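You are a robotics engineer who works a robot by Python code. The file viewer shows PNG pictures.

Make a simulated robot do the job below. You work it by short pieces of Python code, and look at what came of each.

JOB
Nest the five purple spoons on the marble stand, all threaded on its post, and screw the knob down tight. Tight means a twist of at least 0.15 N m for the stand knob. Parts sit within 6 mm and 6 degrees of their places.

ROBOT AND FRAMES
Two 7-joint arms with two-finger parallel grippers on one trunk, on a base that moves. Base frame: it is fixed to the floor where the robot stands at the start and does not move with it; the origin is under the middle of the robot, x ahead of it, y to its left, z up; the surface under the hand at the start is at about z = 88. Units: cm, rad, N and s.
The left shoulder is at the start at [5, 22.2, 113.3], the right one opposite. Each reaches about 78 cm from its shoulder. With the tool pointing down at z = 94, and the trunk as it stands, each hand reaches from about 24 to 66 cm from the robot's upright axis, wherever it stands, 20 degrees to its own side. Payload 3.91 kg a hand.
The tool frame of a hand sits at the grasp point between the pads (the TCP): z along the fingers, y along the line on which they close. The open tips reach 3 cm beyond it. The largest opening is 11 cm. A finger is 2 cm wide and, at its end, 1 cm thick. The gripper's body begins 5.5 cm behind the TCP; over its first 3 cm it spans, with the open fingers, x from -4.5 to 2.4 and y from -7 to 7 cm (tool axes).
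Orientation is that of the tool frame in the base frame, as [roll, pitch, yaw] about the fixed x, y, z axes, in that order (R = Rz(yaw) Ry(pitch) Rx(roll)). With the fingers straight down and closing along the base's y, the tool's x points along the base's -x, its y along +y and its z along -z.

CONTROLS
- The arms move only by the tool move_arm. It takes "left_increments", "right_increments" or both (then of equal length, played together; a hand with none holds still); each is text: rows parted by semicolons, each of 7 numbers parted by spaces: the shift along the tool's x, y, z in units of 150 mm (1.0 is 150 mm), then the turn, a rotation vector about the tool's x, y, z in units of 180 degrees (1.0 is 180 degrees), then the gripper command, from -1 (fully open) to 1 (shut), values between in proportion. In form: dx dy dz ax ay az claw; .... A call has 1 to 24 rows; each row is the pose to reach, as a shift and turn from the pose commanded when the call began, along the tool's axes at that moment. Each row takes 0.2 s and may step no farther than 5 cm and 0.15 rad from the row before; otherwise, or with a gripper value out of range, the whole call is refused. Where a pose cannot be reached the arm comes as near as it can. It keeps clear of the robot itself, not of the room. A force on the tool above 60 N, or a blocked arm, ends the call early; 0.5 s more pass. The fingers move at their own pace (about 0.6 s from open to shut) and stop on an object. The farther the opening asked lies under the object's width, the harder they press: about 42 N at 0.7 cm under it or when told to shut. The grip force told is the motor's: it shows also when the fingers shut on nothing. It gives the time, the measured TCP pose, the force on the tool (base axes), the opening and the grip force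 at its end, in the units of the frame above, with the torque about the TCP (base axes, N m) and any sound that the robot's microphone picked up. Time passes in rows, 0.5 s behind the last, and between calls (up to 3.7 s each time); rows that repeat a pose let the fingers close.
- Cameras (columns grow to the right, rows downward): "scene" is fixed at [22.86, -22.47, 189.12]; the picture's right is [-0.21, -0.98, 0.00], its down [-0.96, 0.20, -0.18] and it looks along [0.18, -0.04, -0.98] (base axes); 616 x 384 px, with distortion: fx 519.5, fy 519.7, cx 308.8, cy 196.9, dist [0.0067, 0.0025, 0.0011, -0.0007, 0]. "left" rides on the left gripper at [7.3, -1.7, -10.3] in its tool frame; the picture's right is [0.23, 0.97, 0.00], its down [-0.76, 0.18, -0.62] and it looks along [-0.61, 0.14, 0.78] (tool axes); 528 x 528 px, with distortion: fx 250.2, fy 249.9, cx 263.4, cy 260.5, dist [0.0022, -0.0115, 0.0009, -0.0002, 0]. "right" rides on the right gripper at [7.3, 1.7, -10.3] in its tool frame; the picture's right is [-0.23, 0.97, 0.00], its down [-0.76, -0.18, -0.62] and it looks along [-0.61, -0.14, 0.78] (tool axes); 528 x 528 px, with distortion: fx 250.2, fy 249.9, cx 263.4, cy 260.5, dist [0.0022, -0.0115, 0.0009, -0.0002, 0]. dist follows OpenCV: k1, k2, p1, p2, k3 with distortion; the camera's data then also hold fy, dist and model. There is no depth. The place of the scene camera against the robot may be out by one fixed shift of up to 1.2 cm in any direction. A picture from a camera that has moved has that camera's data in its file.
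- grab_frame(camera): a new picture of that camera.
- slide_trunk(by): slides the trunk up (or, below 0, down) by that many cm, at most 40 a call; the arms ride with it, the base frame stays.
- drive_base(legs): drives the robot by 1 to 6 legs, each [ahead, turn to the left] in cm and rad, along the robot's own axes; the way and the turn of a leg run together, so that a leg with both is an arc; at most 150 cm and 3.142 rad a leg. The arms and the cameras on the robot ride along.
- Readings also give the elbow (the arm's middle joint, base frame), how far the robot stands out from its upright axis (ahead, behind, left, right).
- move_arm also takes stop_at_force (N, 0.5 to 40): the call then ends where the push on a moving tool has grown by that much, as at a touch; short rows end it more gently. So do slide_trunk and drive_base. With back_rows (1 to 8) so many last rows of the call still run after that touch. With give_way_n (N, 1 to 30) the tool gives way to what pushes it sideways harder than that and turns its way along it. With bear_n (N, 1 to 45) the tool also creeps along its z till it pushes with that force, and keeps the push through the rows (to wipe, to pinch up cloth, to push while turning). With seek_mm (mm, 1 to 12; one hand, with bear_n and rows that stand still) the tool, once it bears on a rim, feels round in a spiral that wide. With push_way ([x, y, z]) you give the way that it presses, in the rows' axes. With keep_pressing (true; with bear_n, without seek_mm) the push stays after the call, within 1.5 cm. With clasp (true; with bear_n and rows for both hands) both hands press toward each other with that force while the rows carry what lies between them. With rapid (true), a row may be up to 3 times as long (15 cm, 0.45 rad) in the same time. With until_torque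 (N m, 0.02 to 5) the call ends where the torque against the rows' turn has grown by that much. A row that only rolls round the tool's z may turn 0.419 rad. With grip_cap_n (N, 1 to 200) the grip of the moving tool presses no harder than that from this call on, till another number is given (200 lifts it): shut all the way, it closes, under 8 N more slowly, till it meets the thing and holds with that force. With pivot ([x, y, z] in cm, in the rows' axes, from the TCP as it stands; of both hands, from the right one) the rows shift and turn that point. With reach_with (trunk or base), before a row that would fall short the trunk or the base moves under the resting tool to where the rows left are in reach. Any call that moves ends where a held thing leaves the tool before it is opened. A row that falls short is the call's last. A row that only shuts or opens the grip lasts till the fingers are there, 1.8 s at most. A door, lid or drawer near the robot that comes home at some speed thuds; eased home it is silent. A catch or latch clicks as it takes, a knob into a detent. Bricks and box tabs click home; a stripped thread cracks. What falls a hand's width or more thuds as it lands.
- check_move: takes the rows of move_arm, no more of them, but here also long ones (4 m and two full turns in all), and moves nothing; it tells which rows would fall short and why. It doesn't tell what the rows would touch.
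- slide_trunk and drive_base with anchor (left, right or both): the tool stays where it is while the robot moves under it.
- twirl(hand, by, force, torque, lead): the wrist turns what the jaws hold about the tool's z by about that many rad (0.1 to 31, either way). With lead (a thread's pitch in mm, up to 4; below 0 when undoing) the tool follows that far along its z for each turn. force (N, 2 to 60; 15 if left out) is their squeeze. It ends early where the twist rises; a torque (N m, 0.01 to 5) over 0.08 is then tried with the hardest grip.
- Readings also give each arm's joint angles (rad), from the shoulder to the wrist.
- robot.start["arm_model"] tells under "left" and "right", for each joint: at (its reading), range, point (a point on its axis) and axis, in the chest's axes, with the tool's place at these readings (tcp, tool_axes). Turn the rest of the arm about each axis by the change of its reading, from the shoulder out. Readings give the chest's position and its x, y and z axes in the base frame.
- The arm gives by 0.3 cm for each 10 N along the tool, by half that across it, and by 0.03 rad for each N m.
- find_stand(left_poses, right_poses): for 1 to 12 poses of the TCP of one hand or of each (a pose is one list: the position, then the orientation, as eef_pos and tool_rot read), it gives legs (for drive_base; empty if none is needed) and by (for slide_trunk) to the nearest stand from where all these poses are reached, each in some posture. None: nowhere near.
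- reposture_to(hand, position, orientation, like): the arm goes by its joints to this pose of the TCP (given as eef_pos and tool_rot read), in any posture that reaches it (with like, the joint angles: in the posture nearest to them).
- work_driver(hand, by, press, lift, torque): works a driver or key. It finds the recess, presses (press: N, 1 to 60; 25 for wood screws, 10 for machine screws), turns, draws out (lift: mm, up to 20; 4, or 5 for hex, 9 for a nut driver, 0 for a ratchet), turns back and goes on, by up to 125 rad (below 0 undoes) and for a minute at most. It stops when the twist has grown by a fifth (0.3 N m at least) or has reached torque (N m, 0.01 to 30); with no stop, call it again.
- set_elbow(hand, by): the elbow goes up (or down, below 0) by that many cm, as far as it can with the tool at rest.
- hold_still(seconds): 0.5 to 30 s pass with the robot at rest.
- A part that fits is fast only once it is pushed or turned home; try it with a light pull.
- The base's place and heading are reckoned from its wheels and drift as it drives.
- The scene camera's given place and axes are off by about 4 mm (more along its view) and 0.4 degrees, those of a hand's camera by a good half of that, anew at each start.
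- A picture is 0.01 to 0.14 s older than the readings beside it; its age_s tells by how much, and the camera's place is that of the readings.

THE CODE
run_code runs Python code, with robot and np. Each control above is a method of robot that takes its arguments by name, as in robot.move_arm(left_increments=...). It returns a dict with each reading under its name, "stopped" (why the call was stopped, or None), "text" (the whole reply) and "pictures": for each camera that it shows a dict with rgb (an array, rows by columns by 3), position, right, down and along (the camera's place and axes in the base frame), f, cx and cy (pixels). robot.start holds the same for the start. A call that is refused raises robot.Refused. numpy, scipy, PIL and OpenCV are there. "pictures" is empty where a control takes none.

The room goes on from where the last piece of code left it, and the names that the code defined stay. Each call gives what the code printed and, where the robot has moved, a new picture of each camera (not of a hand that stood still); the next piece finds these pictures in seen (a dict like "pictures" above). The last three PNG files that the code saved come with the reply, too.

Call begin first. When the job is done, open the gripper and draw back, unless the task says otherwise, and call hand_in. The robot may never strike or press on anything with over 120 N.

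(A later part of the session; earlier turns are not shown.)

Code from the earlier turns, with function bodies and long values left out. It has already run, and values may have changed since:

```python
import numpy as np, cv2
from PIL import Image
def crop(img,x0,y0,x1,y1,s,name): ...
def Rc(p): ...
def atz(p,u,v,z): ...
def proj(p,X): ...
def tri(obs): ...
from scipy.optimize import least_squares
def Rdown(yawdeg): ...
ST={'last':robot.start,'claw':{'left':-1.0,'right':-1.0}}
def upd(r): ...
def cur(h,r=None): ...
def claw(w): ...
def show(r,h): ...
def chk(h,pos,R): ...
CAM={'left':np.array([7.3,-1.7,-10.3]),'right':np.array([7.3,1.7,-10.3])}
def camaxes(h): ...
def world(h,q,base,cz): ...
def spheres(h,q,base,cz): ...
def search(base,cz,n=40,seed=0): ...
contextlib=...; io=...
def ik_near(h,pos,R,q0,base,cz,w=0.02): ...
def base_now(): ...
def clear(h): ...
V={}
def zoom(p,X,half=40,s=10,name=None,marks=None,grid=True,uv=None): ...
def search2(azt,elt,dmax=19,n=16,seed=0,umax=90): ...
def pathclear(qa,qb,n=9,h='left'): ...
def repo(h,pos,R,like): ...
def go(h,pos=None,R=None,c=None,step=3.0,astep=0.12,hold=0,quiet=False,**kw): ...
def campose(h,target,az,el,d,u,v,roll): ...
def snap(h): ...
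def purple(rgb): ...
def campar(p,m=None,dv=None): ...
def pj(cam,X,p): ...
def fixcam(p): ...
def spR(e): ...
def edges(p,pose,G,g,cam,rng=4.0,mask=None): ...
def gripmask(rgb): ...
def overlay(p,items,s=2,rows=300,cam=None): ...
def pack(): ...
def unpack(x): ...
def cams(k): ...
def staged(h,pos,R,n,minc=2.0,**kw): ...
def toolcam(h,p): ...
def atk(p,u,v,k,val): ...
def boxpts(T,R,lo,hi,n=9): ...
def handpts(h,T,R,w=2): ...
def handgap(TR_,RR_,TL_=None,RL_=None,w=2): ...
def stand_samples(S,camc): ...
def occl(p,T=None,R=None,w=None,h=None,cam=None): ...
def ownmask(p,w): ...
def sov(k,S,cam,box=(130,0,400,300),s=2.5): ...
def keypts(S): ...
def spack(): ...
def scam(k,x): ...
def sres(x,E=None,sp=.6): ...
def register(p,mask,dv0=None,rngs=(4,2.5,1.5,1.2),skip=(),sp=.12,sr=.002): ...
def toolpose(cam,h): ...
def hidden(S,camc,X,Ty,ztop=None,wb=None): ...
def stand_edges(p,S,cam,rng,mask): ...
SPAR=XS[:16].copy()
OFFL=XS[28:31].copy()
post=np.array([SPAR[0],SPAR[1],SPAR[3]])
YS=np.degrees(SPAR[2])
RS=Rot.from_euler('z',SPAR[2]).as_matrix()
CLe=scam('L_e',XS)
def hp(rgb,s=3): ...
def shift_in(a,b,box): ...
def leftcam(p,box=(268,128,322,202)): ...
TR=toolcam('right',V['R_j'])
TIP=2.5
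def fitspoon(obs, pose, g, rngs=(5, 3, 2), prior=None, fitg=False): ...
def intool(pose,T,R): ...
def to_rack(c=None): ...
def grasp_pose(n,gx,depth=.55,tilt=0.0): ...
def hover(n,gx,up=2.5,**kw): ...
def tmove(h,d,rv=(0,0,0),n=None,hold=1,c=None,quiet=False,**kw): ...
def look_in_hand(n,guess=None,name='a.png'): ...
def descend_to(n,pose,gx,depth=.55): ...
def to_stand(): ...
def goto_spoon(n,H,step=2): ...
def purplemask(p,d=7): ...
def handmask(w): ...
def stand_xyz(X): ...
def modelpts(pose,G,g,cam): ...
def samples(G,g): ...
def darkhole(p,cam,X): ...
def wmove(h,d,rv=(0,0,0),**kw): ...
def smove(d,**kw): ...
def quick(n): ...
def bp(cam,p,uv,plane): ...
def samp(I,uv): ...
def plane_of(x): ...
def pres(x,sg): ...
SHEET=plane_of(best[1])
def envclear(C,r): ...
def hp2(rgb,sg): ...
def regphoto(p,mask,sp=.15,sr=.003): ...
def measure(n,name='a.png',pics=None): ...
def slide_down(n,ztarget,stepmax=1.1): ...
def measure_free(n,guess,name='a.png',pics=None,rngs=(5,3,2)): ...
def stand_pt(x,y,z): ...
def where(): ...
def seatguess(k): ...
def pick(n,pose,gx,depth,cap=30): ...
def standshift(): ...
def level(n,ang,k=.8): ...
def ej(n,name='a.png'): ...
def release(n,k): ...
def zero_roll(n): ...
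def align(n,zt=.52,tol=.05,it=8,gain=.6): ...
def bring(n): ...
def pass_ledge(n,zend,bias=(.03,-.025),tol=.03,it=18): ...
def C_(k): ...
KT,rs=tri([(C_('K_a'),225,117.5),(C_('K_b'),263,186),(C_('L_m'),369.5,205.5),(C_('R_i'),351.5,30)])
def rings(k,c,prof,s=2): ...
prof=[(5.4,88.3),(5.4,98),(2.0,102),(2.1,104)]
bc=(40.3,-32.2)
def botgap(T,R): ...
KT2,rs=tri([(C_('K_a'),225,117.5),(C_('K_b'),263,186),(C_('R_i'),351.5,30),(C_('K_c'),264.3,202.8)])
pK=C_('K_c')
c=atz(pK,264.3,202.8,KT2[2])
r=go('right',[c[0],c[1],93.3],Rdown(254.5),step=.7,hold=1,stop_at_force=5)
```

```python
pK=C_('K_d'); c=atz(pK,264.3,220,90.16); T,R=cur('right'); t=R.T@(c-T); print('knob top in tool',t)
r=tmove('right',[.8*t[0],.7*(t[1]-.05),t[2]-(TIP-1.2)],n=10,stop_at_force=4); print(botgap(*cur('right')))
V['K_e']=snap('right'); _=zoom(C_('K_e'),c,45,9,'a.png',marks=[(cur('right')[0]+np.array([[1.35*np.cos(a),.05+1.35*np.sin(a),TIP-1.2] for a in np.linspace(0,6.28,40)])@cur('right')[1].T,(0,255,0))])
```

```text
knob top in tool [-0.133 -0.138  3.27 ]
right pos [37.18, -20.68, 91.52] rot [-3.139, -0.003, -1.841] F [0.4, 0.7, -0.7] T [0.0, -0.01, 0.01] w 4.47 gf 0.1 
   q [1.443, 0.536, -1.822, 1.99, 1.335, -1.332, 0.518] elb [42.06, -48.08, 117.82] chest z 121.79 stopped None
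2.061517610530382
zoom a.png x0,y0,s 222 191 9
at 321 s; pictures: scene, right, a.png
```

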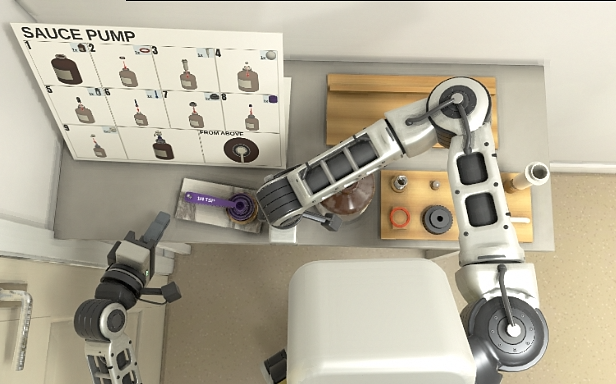

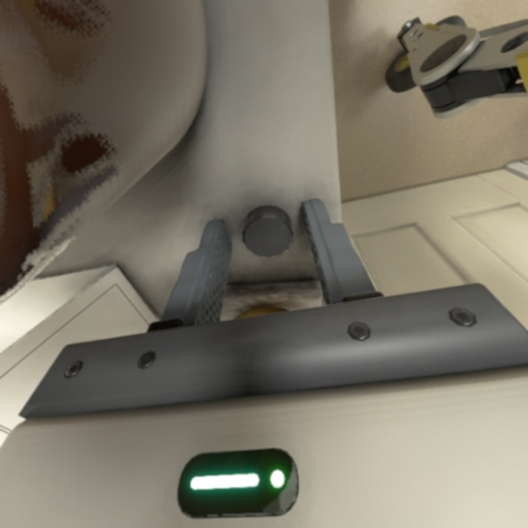

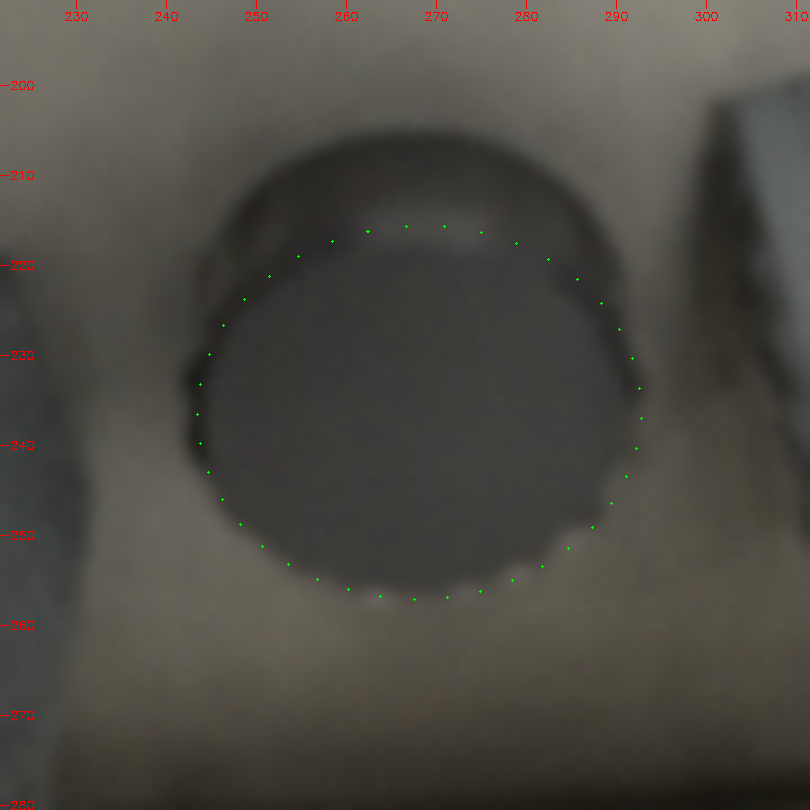

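```python
r=tmove('right',[0,0,0],c=1.0,hold=4,grip_cap_n=20)
r=wmove('right',[0,.3,4],n=6,stop_at_force=6); 
if r['right_grip_width']>2 and not r['stopped']:
    r=go('right',[38,-18.5,103],quiet=True,step=1.5)
    ok=staged('right',[post[0]-.5,post[1]-1,102],Rdown(YS),2,minc=1.5)
    print(handgap(post+[0,0,4],Rdown(YS),w=2.7))
    r=go('right',post+[0,0,4.3],Rdown(YS),step=1,hold=1); V['K_f']=snap('right'); V['K_fL']=snap('left')
    crop(V['K_fL']['rgb'],130,70,290,210,6,'a.png'); crop(V['K_f']['rgb'],210,170,330,290,7,'b.png')
```

```text
right pos [37.18, -20.69, 91.5] rot [-3.139, -0.003, -1.841] F [-0.6, 0.9, 0.1] T [0.03, -0.01, 0.01] w 2.65 gf 20.5 
   q [1.442, 0.536, -1.822, 1.99, 1.335, -1.332, 0.518] elb [42.06, -48.08, 117.82] chest z 121.79 stopped None
right pos [37.26, -20.44, 95.62] rot [-3.139, -0.003, -1.84] F [0.3, 0.5, -0.7] T [0.0, 0.01, 0.01] w 2.65 gf 20.4 
   q [1.51, 0.543, -1.756, 2.026, 1.426, -1.401, 0.524] elb [42.41, -48.29, 119.64] chest z 121.79 stopped None
1 [41.37, -11.92, 102.42] elb [42.77, -40.7, 122.61] q [ 1.61  0.29 -1.63  1.64  1.61 -1.52  0.45] tab 9.5 cz 121.79
2 [44.9, -5.03, 102.14] elb [41.25, -33.5, 122.26] q [ 1.6   0.04 -1.64  1.24  1.62 -1.52  0.36] tab 9.1 cz 121.65
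(np.float64(1.2), array([42.8, -1.7, 95.6]), array([42.8, -0.6, 95.2]))
right pos [45.08, -4.1, 98.97] rot [3.139, -0.002, -1.985] F [0.4, -0.2, -0.8] T [0.05, -0.02, 0.01] w 2.65 gf 21.0 
   q [1.543, 0.005, -1.66, 1.162, 1.583, -1.478, 0.325] elb [40.41, -32.31, 120.54] chest z 121.65 stopped None
at 329 s; pictures: scene, right, a.png, b.png
```

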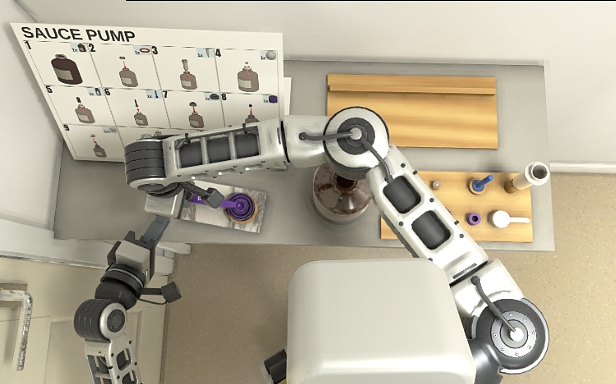

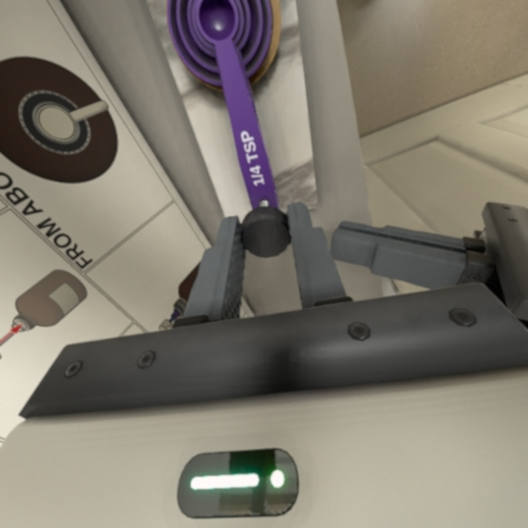

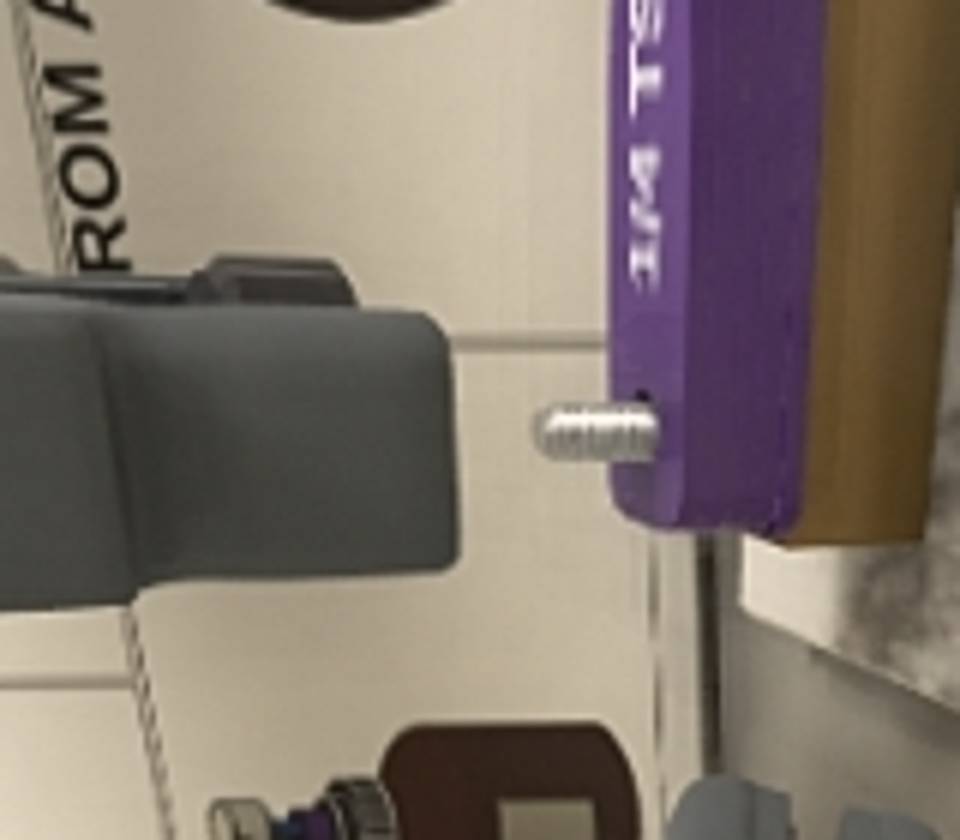

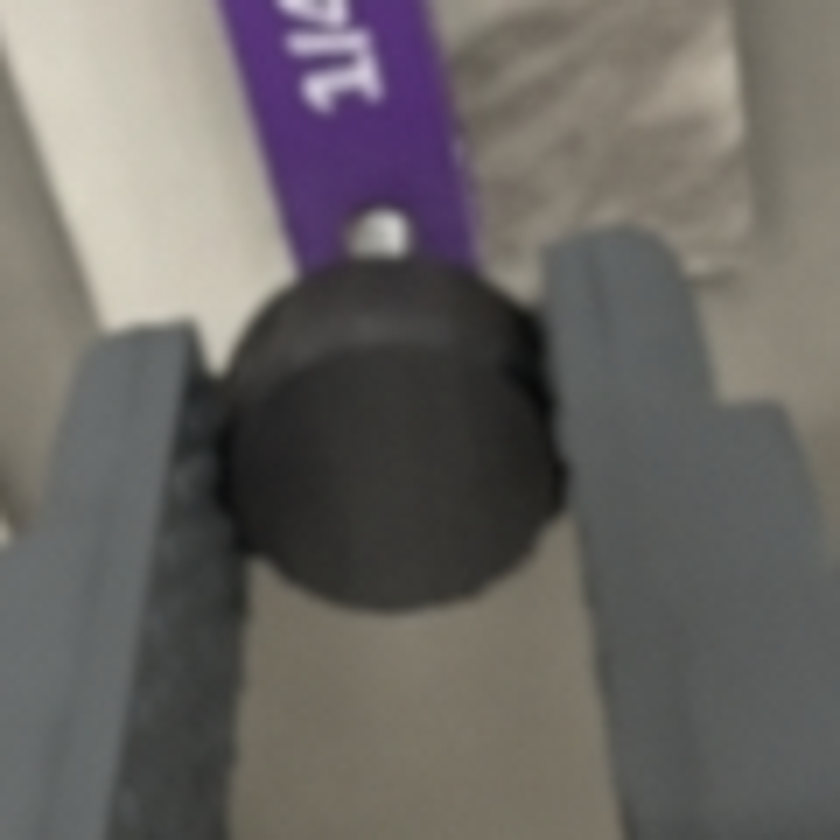

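```python
TLo,RLo=cur('left'); cl=TLo+RLo@CAM['left']; w_=(cl-post)/np.linalg.norm(cl-post); w_[2]=0; w_/=np.linalg.norm(w_)
newT=TLo+w_*3.8+[0,-.3,-.3]
print('gaps over yaw',[float(handgap(post+[0,0,1.8],Rdown(y),newT,RLo,w=3.6)[0]) for y in range(0,360,30)])
r=go('left',newT,RLo,step=1,stop_at_force=8); print(clear('left'))
r=go('right',post+[0,0,4.3],Rdown(343),hold=1); print(clear('right'))
V['K_g']=snap('right'); V['K_gL']=snap('left')
_=zoom(C_('K_gL'),post+[0,0,1],50,10,'a.png')
```

```text
gaps over yaw [4.4, 3.7, 3.8, 4.0, 5.0, 4.3, 4.4, 3.7, 3.8, 4.0, 5.6, 6.1]
left pos [36.77, 3.15, 94.7] rot [-2.105, 0.079, -2.172] F [0.8, 0.0, -0.1] T [0.03, 0.01, 0.02] w 0.38 gf 0.0 
   q [-0.031, 0.504, -0.129, 2.11, 1.033, -1.028, 0.937] elb [-4.56, 12.39, 95.4] chest z 121.65 stopped None
{'wall': 9.7, 'back': 36.2, 'sheet': 14.3, 'tab': 2.8, 'bot': 27.4, 'hd': 2.7}
right pos [45.35, -4.0, 98.8] rot [-3.139, -0.002, -0.301] F [1.0, -0.8, 0.3] T [-0.01, 0.0, 0.02] w 2.65 gf 20.5 
   q [1.524, 0.003, -1.648, 1.155, 1.557, -1.478, -1.363] elb [40.71, -32.37, 120.37] chest z 121.86 stopped None
{'wall': 18.0, 'back': 19.4, 'sheet': 7.4, 'tab': 5.7, 'bot': 10.3, 'hd': 20.4}
zoom a.png x0,y0,s 128 96 10
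at 335 s; pictures: scene, right, left, a.png
```

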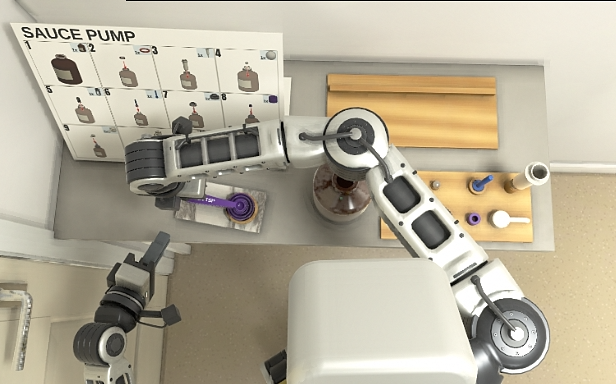

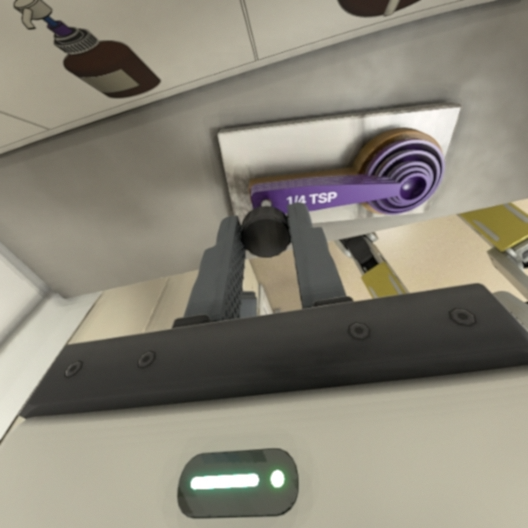

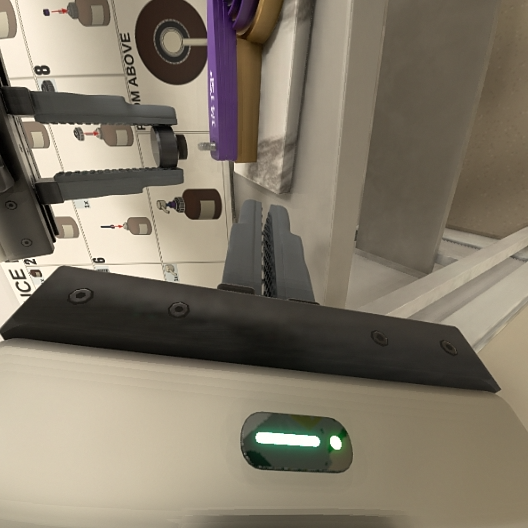

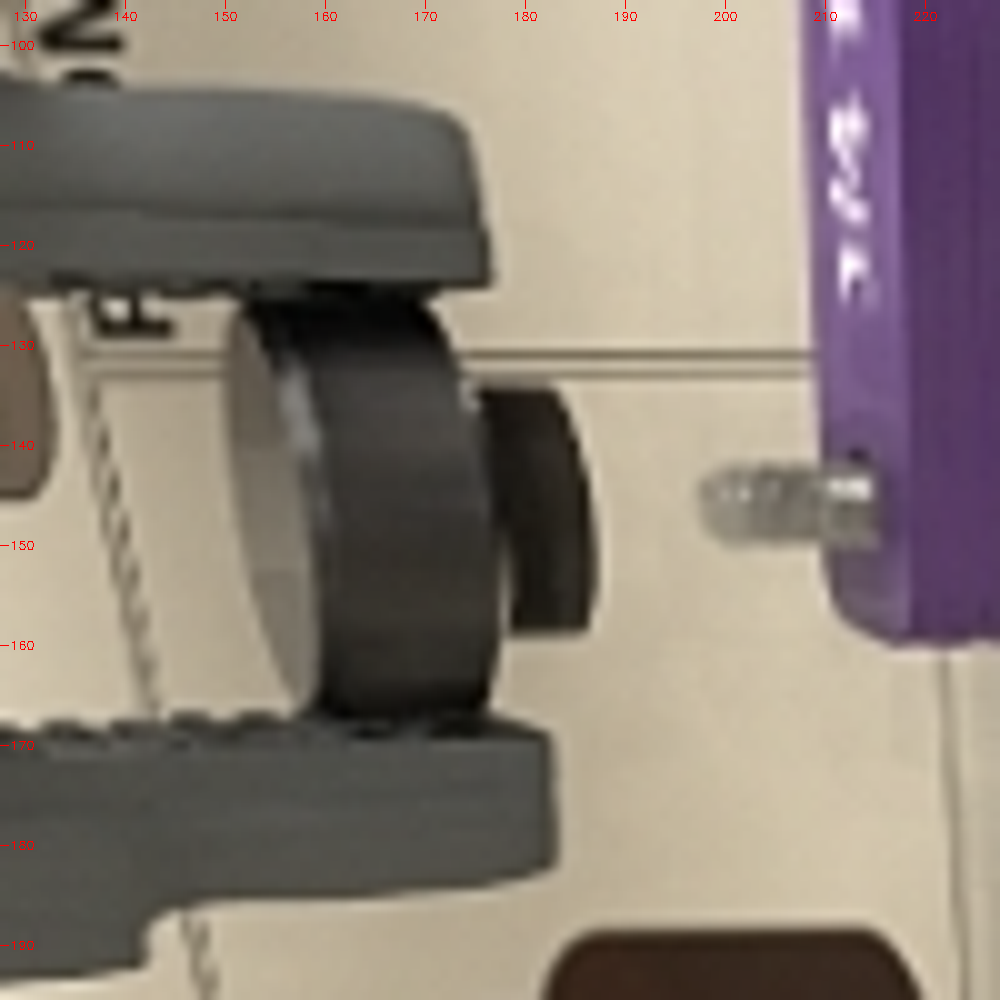

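```python
# new left reference: align to L_e on marble + sheet points
pE=V['L_e']; HE=hp2(pE['rgb'],0); gmE=np.hypot(*np.gradient(HE))
m1=np.zeros((528,528),np.uint8); cv2.fillPoly(m1,[np.array([[290,120],[325,115],[311,195],[258,171],[262,165],[288,165]])],1); vv,uu=np.nonzero(m1); U1=np.c_[uu,vv].astype(float)
m2=np.zeros((528,528),np.uint8); m2[5:125,20:236]=1; m2[160:235,20:222]=1; vv,uu=np.nonzero((m2>0)&(gmE>.03)); k=np.random.default_rng(0).permutation(len(uu))[:2500]; U2=np.c_[uu[k],vv[k]].astype(float)
XL=np.r_[bp(CLe,pE,U1,(np.array([0,0,SPAR[6]]),np.array([0,0,1.]))),bp(CLe,pE,U2,SHEET)]; UL=np.r_[U1,U2]
def regleft(p,mask,post_uv=None):
    dv=np.r_[OFFL,0,0,0]; d0=dv.copy(); sc=np.r_[[.2]*3,[.003]*3]; W=np.r_[np.ones(len(U1)),.3*np.ones(len(U2))]
    for sg in (3,1.5,0):
        I=hp2(p['rgb'],sg); I0=samp(hp2(pE['rgb'],sg),UL); uv=pj(campar(p,dv=dv),XL,p); ok=(uv>5).all(1)&(uv<522).all(1); ok[ok]&=~mask[uv[ok,1].astype(int),uv[ok,0].astype(int)]
        def res(z): return np.r_[W[ok]*(samp(I,pj(campar(p,dv=d0+(z-1)*sc),XL[ok],p))-I0[ok])/.02,3*(z-1)]
        s=least_squares(res,(dv-d0)/sc+1,loss='soft_l1',diff_step=.02,max_nfev=20); dv=d0+(s.x-1)*sc
    return campar(p,dv=dv),dv
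pR,pL=V['K_g'],V['K_gL']
def knobmask(p):
    m=np.zeros((528,528),np.uint8); cv2.circle(m,(266,232),32,1,-1); return m>0
cR,dv,ne,md=regphoto(pR,ownmask(pR,2.65)|purplemask(pR)|knobmask(pR)); T,R=toolpose(cR,'right'); print('regR',dv[:3],np.degrees(dv[3:]),ne,md,'TCP in stand',stand_xyz(T))
cL,dvL=regleft(pL,ownmask(pL,.4)|occl(pL,T,R,2.65,cam=campar(pL,dv=np.r_[OFFL,0,0,0]))|purplemask(pL)); print('regL',dvL[:3],np.degrees(dvL[3:]),'post top px',pj(cL,post,pL))
def asp(p,c):
    q=dict(p); q['position']=c[0]; q['right'],q['down'],q['along']=c[1].T; return q
topc,rs=tri([(asp(pR,cR),266,237.8),(asp(pL,cL),154.8,146.3)]); print('knob top',stand_xyz(topc),rs,'in tool',R.T@(topc-T))
a=np.linspace(0,6.28,50); circ=lambda c,r_:c+np.c_[r_*np.cos(a),r_*np.sin(a),0*a]
mk=[(circ(topc,1.33),(0,255,0)),(circ(topc-[0,0,1.15],1.35),(0,255,0)),(circ(topc-[0,0,1.95],.8),(0,255,255)),(circ(post,.22),(255,0,0)),(circ(post-[0,0,1.25],.3),(255,0,0))]
Image.fromarray(np.hstack([zoom(asp(pL,cL),post+[0,0,1],40,9,marks=mk),zoom(asp(pR,cR),post+[0,0,2],40,9,marks=mk)])).save('a.png')
Image.fromarray(sov(pR,SPAR,cR,box=(200,80,480,260),s=4)).save('b.png')
```

```text
regR [-0.352  0.42  -0.01 ] [ 0.966  0.806 -0.217] 5582 0.010603604931384325 TCP in stand [-0.107 -0.222  4.006]
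regL [ 0.088 -0.058  0.351] [-0.072 -0.101 -0.066] post top px [[197.745 146.01 ]]
knob top [-0.001 -0.137  3.047] [0.04, 0.04] in tool [0.052 0.112 0.96 ]
zoom None x0,y0,s 144 106 9
zoom None x0,y0,s 226 186 9
at 335 s; pictures: a.png, b.png
```

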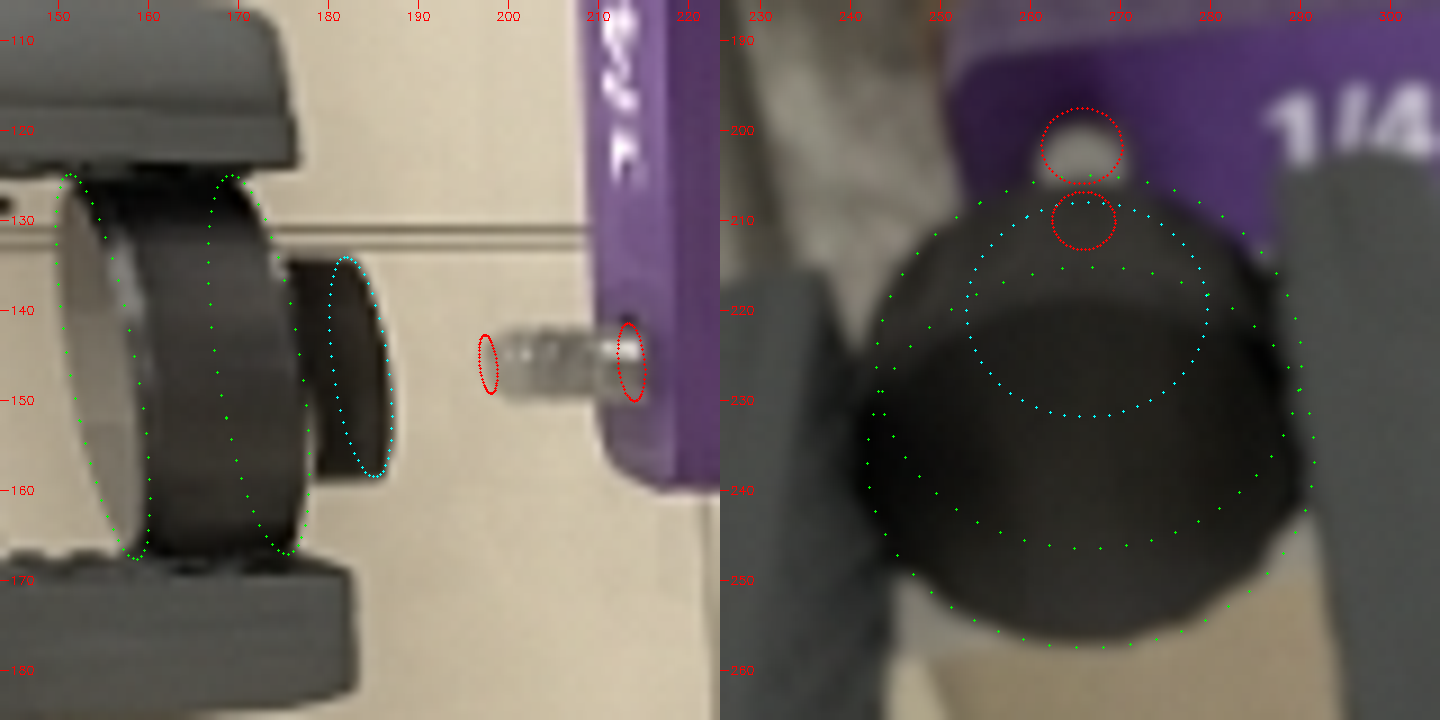

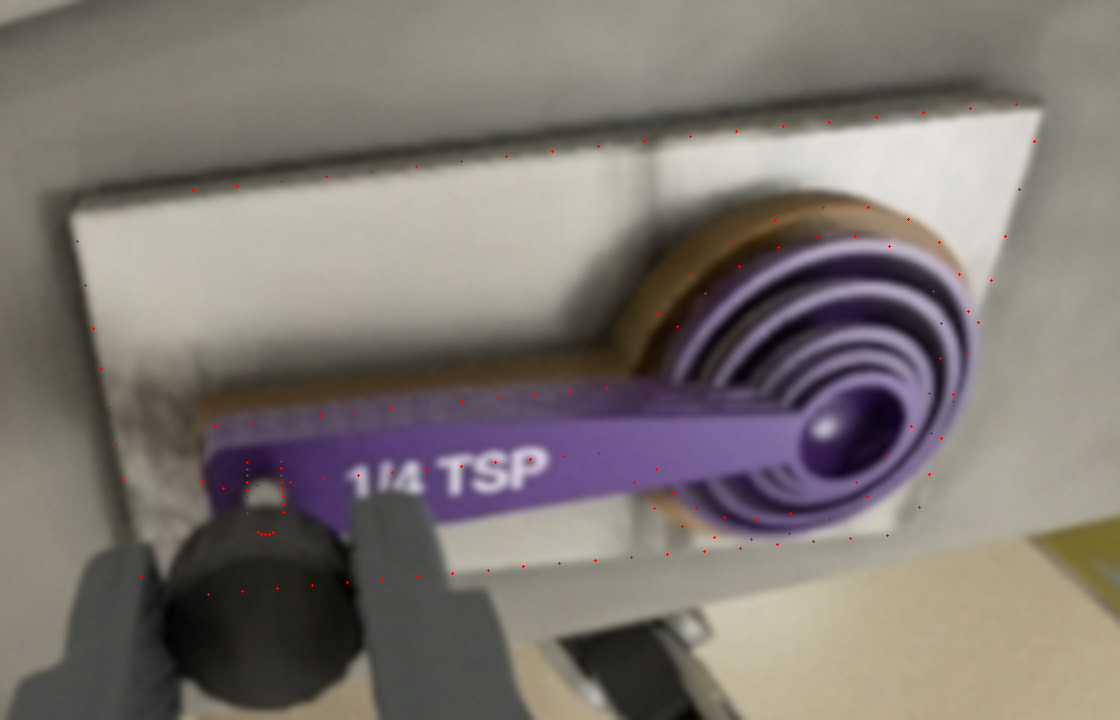

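```python
for z in (1.0,1.15,1.3): print(z,atk(TR,266,237.8,2,z))
KIN=atk(TR,266,237.8,2,1.15); KH=1.95
LREF=(pL,cL)
def leftcam(p,box=(238,150,300,196)):
    d,cc=shift_in(LREF[0]['rgb'],p['rgb'],box); c=LREF[1]; z=(np.array([*post[:2],90])-c[0])@c[1][:,2]
    return (c[0]-c[1][:,:2]@d*z/250,c[1]),d,cc
def kmeas(name='a.png'):
    pR=snap('right');pL=snap('left'); w=ST['last']['right_grip_width']
    cR,dv,ne,md=regphoto(pR,ownmask(pR,w)|purplemask(pR)|knobmask(pR)); T,R=toolpose(cR,'right'); cL,d,cc=leftcam(pL)
    top=T+R@KIN; bot=top+R[:,2]*KH; e=stand_xyz(bot); print('boss bottom vs post top',e,'reg',dv[:3].round(2),np.degrees(dv[3:]).round(2),round(md,4),'L',d.round(2),round(cc,2),'tilt',np.degrees(RS.T@R[:,2])[:2].round(2))
    mk=[(circ(top,1.33),(0,255,0)),(circ(top-[0,0,1.15],1.35),(0,255,0)),(circ(bot,.8),(0,255,255)),(circ(post,.22),(255,0,0)),(circ(post-[0,0,1.25],.3),(255,0,0))]
    with contextlib.redirect_stdout(io.StringIO()): Image.fromarray(np.hstack([zoom(asp(pL,cL),post+[0,0,1],40,9,marks=mk),zoom(asp(pR,cR),post+[0,0,2],40,9,marks=mk)])).save(name)
    return e
R_=Rdown(YS); r=go('right',post+[0,0,1.15+KH+.5]-R_@[KIN[0],KIN[1],0],R_,hold=1); e=kmeas()
```

```text
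1.0 [0.024 0.066 1.   ]
1.15 [-0.072  0.046  1.15 ]
1.3 [-0.168  0.026  1.3  ]
right pos [45.28, -4.18, 98.32] rot [3.14, 0.002, -1.988] F [0.3, 0.1, -0.6] T [0.01, 0.01, 0.0] w 2.65 gf 20.5 
   q [1.52, 0.007, -1.665, 1.161, 1.564, -1.463, 0.326] elb [40.44, -32.63, 120.56] chest z 122.07 stopped None
boss bottom vs post top [0.017 0.027 0.409] reg [ 0.12 -0.08 -0.02] [ 0.08 -0.19  0.22] 0.0054 L [-0.01  0.1 ] 0.99 tilt [0.09 0.07]
at 338 s; pictures: scene, right, a.png
```

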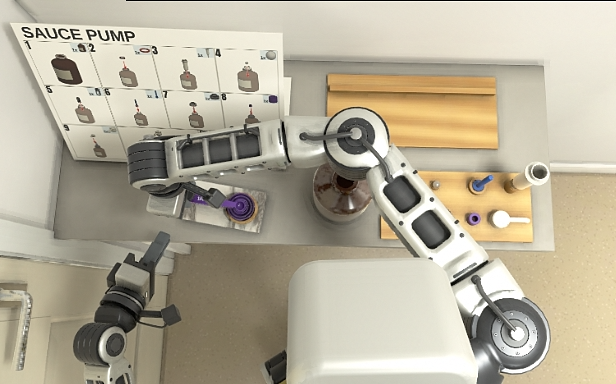

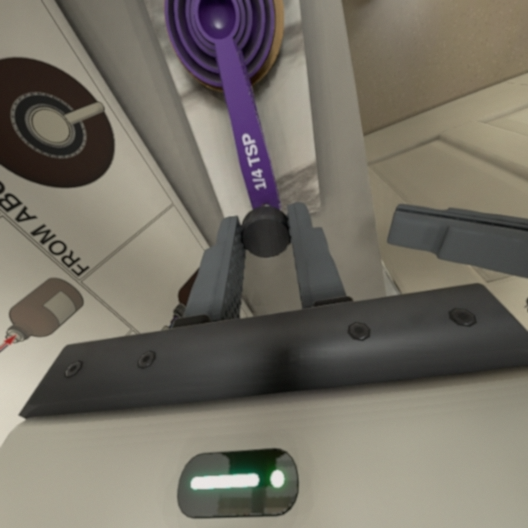

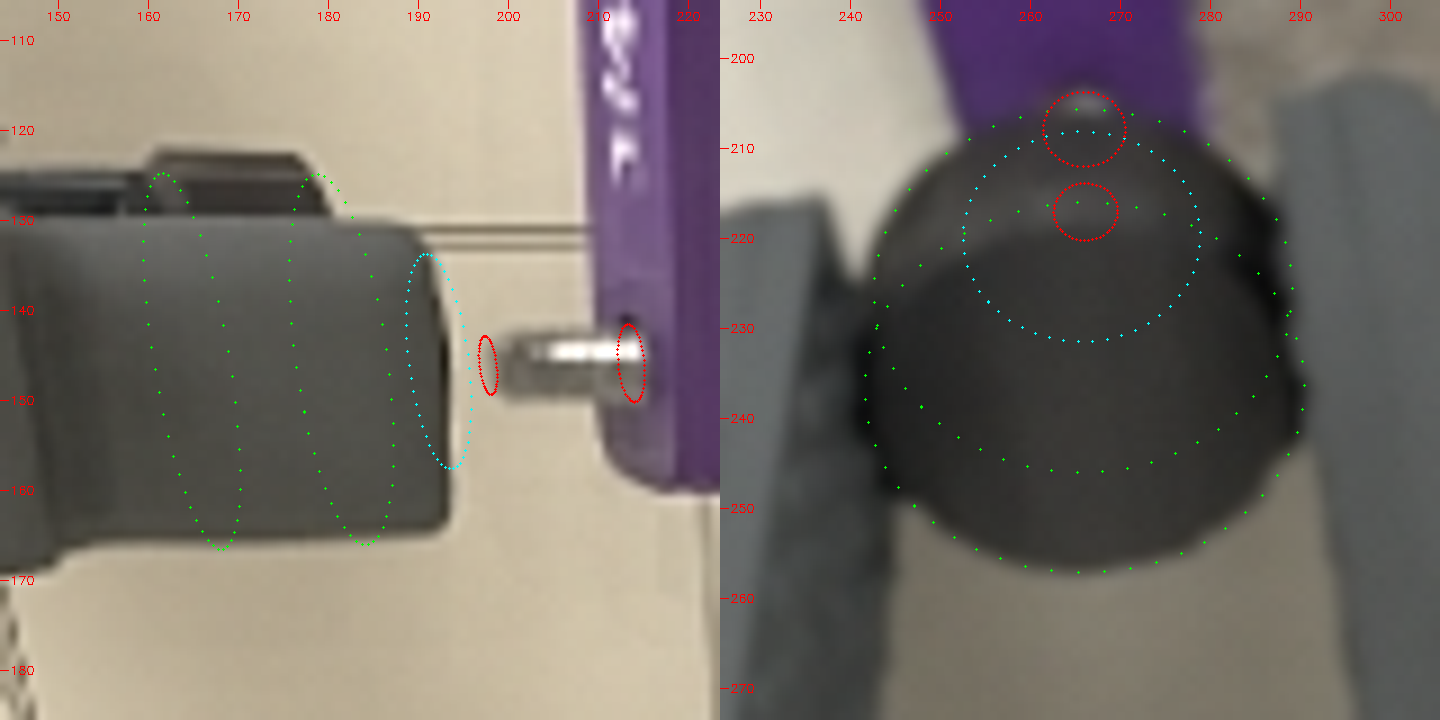

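```python
KIN=np.array([.075,.06,.97]); e=kmeas()
for k in range(7):
    if abs(e[0])<.05 and abs(e[1])<.05 and abs(e[2]-.25)<.12: break
    r=smove([-.6*e[0]*(abs(e[0])>.03),-.6*e[1]*(abs(e[1])>.03),.8*(.25-e[2])*(abs(e[2]-.25)>=.12)],n=1,quiet=True); e=kmeas()
```

```text
boss bottom vs post top [0.159 0.019 0.591] reg [ 0.14 -0.07 -0.01] [ 0.12 -0.17  0.25] 0.0054 L [-0.02  0.08] 0.99 tilt [0.12 0.03]
boss bottom vs post top [0.038 0.014 0.282] reg [ 0.15  0.15 -0.01] [ 0.2  -0.05  0.2 ] 0.0057 L [ 0.01 -0.02] 0.99 tilt [ 0.33 -0.14]
at 339 s; pictures: scene, right, a.png
```

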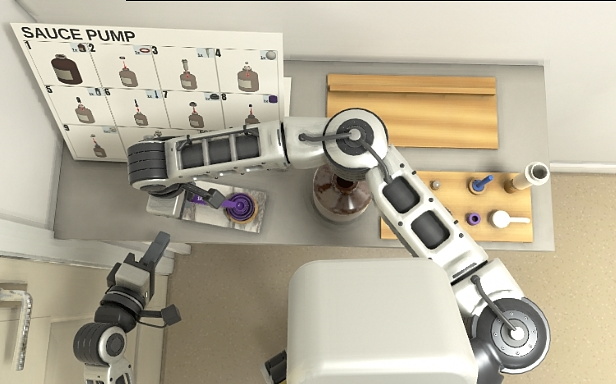

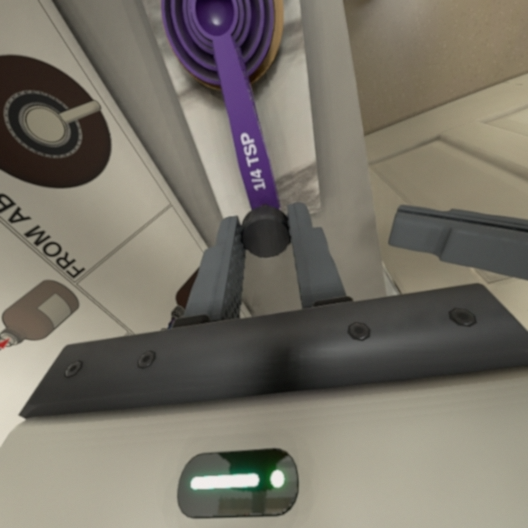

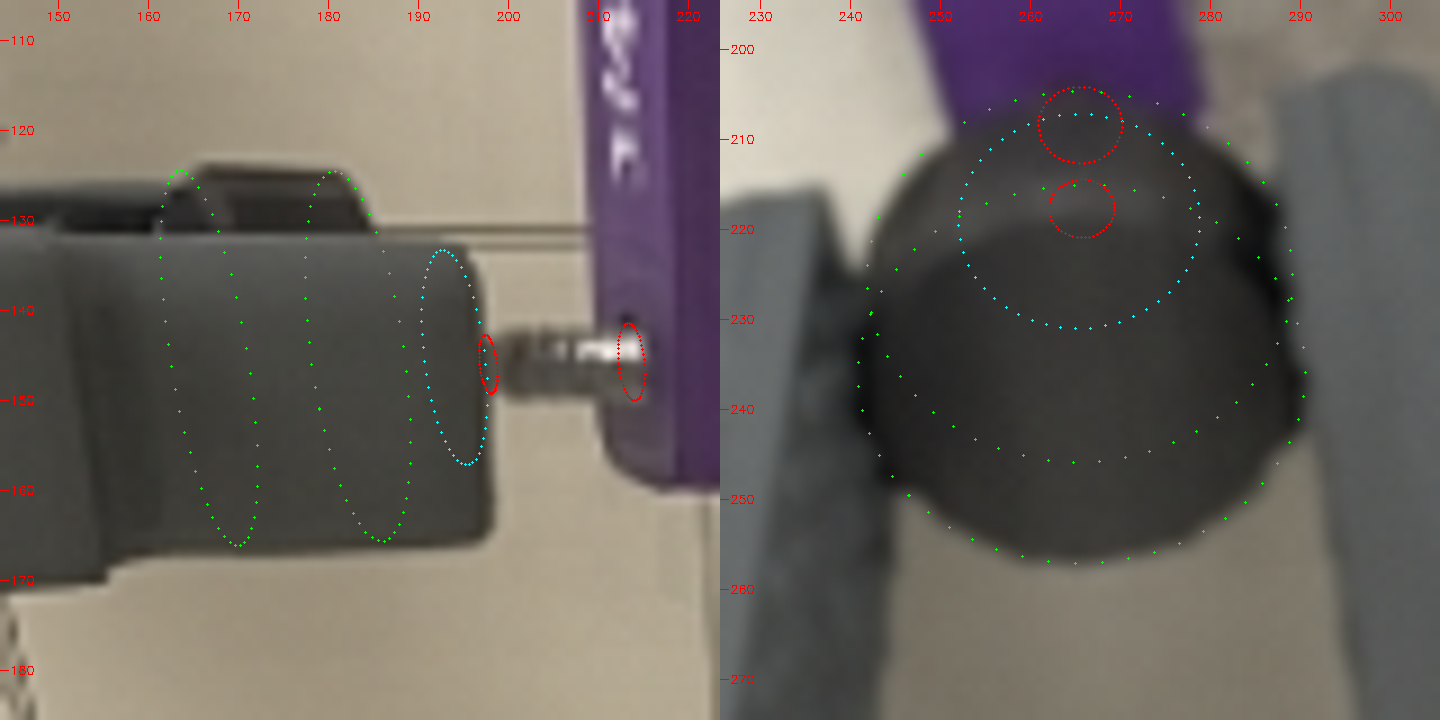

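```python
r=smove([-.03,0,-.9],n=12,hold=1,stop_at_force=3); e=kmeas(); print(r['text'][-400:])
```

```text
right pos [45.31, -3.88, 97.09] rot [3.141, 0.002, -1.986] F [-0.4, -0.3, -0.1] T [-0.02, 0.02, 0.0] w 2.65 gf 20.3 
   q [1.497, -0.002, -1.674, 1.141, 1.548, -1.445, 0.318] elb [40.38, -31.93, 119.76] chest z 122.07 stopped None
boss bottom vs post top [-0.012  0.    -0.657] reg [0.12 0.2  0.08] [ 0.34 -0.27  0.21] 0.0061 L [-0.04  0.01] 0.98 tilt [0.27 0.1 ]
ngles: [1.497, -0.002, -1.674, 1.141, 1.548, -1.445, 0.318]
right_elbow: [40.38, -31.93, 119.76]
right joints allow a turn about the tool's z of: [2.618, -3.316]
trunk travel left (down, up): [-45.9, 2.3]
robot x, y, heading: [1.15, -24.51, 0.322]
stands out: [53.9, 29.3, 43.0, 29.3]
chest position: [1.23, -24.19, 122.07]
chest axes: [[0.9483, 0.3175, 0.0], [-0.3175, 0.9483, 0.0], [0.0, 0.0, 1.0]]
at 342 s; pictures: scene, right, a.png
```

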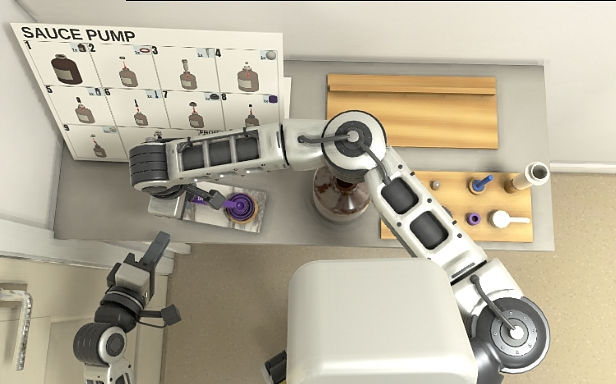

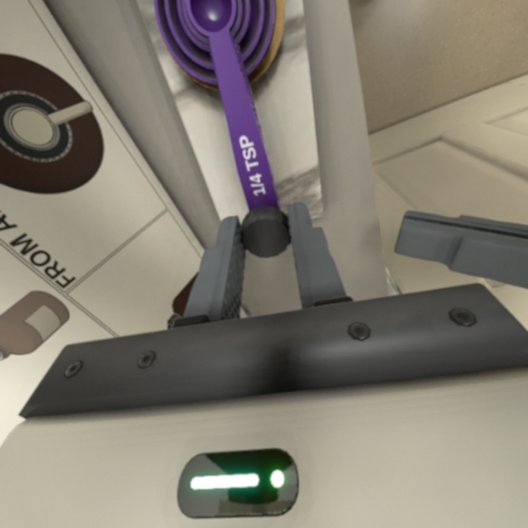

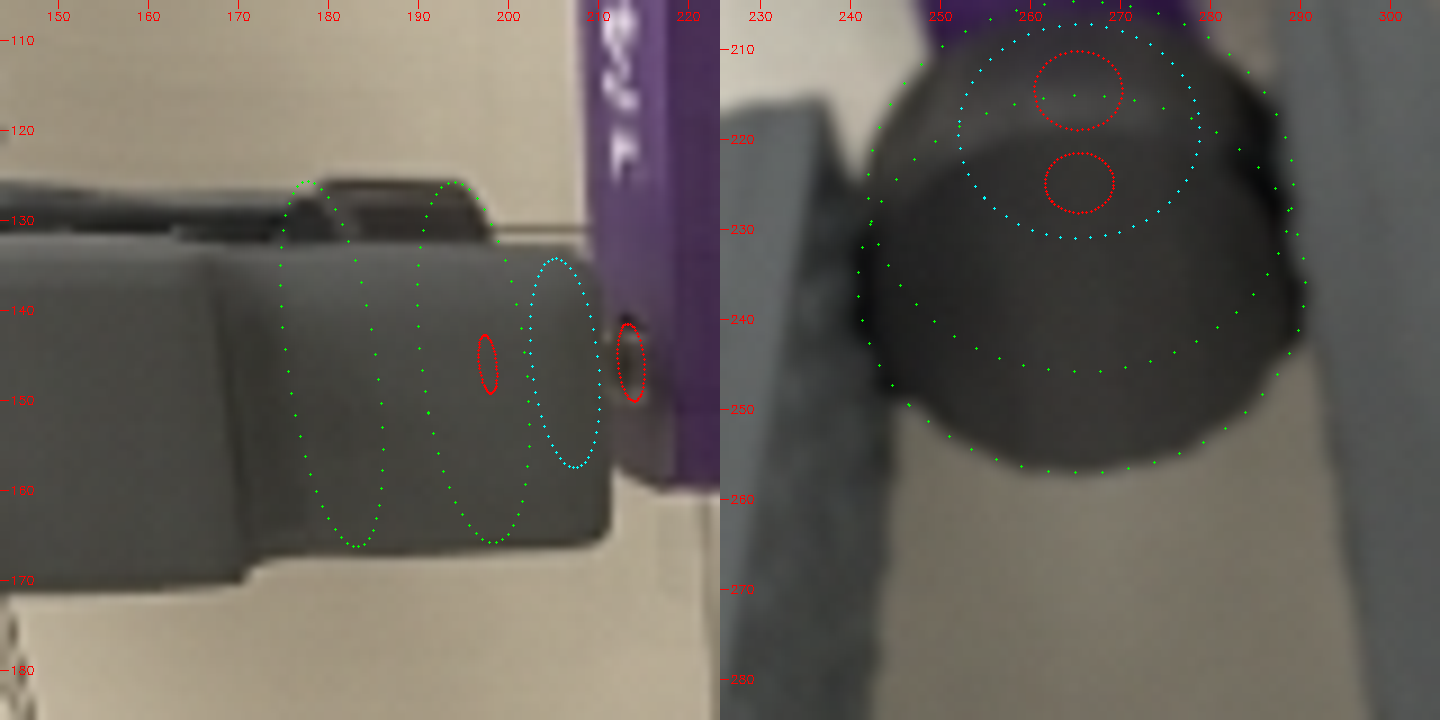

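```python
r=smove([0,0,-.5],n=10,hold=1,stop_at_force=3); e=kmeas()
```

```text
right pos [45.22, -4.04, 96.81] rot [-3.139, 0.0, -1.986] F [-0.6, 0.6, 0.1] T [-0.14, -0.17, 0.02] w 2.65 gf 20.6 
   q [1.492, -0.005, -1.677, 1.138, 1.541, -1.443, 0.318] elb [40.45, -32.39, 119.57] chest z 122.07 stopped stopped in row 11 (right hand): the force on the tool changed by as much as was asked; the commanded pose now lies on the row's line, as far along as the tool got
boss bottom vs post top [ 0.001 -0.005 -0.965] reg [ 0.12  0.18 -0.05] [ 0.28 -0.36  0.02] 0.0063 L [-0.31  0.29] 0.96 tilt [0.47 0.53]
at 344 s; pictures: scene, right, a.png
```

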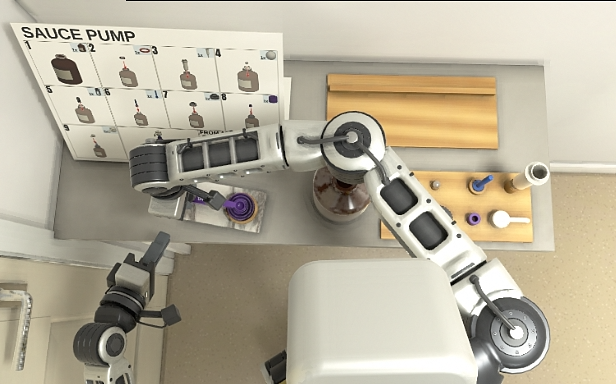

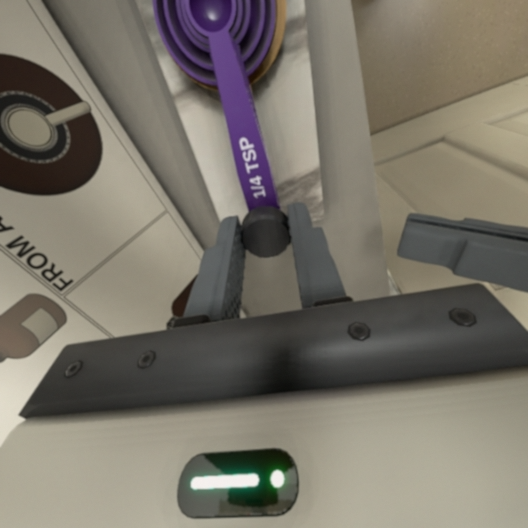

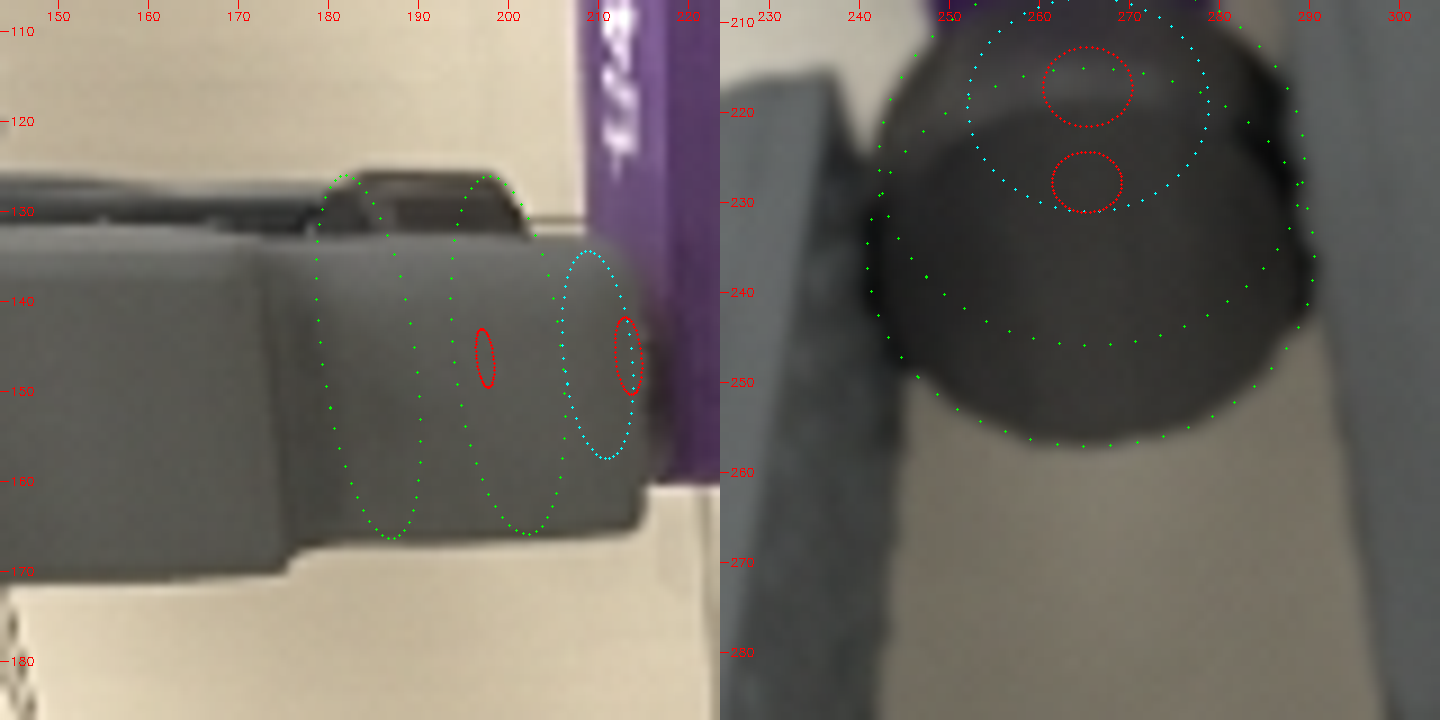

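```python
r=tmove('right',[0,0,0],c=claw(3.7),hold=3)
r=tmove('right',[.05,0,-.1],[0,0,-1.65],n=12)
def kside(name='a.png'):
    pL=snap('left'); cL,d,cc=leftcam(pL); print('L',d.round(2),round(cc,2),'sheet',shift_in(LREF[0]['rgb'],pL['rgb'],(160,188,222,224))[0].round(2)); zoom(asp(pL,cL),post+[0,0,-.5],40,12,name); return pL
pk0=kside()
```

```text
right pos [45.22, -4.04, 96.81] rot [-3.139, 0.0, -1.986] F [-0.7, -0.1, 1.3] T [-0.04, 0.0, 0.04] w 3.66 gf 0.1 
   q [1.492, -0.005, -1.676, 1.138, 1.541, -1.443, 0.318] elb [40.45, -32.39, 119.57] chest z 122.07 stopped None
right pos [45.23, -4.07, 96.82] rot [-3.138, 0.0, -0.337] F [-0.5, 0.0, -0.4] T [-0.02, -0.02, 0.0] w 3.66 gf 0.1 
   q [1.492, -0.003, -1.674, 1.14, 1.543, -1.445, -1.333] elb [40.77, -32.44, 119.54] chest z 121.95 stopped None
L [-0.08  0.22] 0.98 sheet [0.04 0.05]
zoom a.png x0,y0,s 164 106 12
at 349 s; pictures: scene, right, a.png
```

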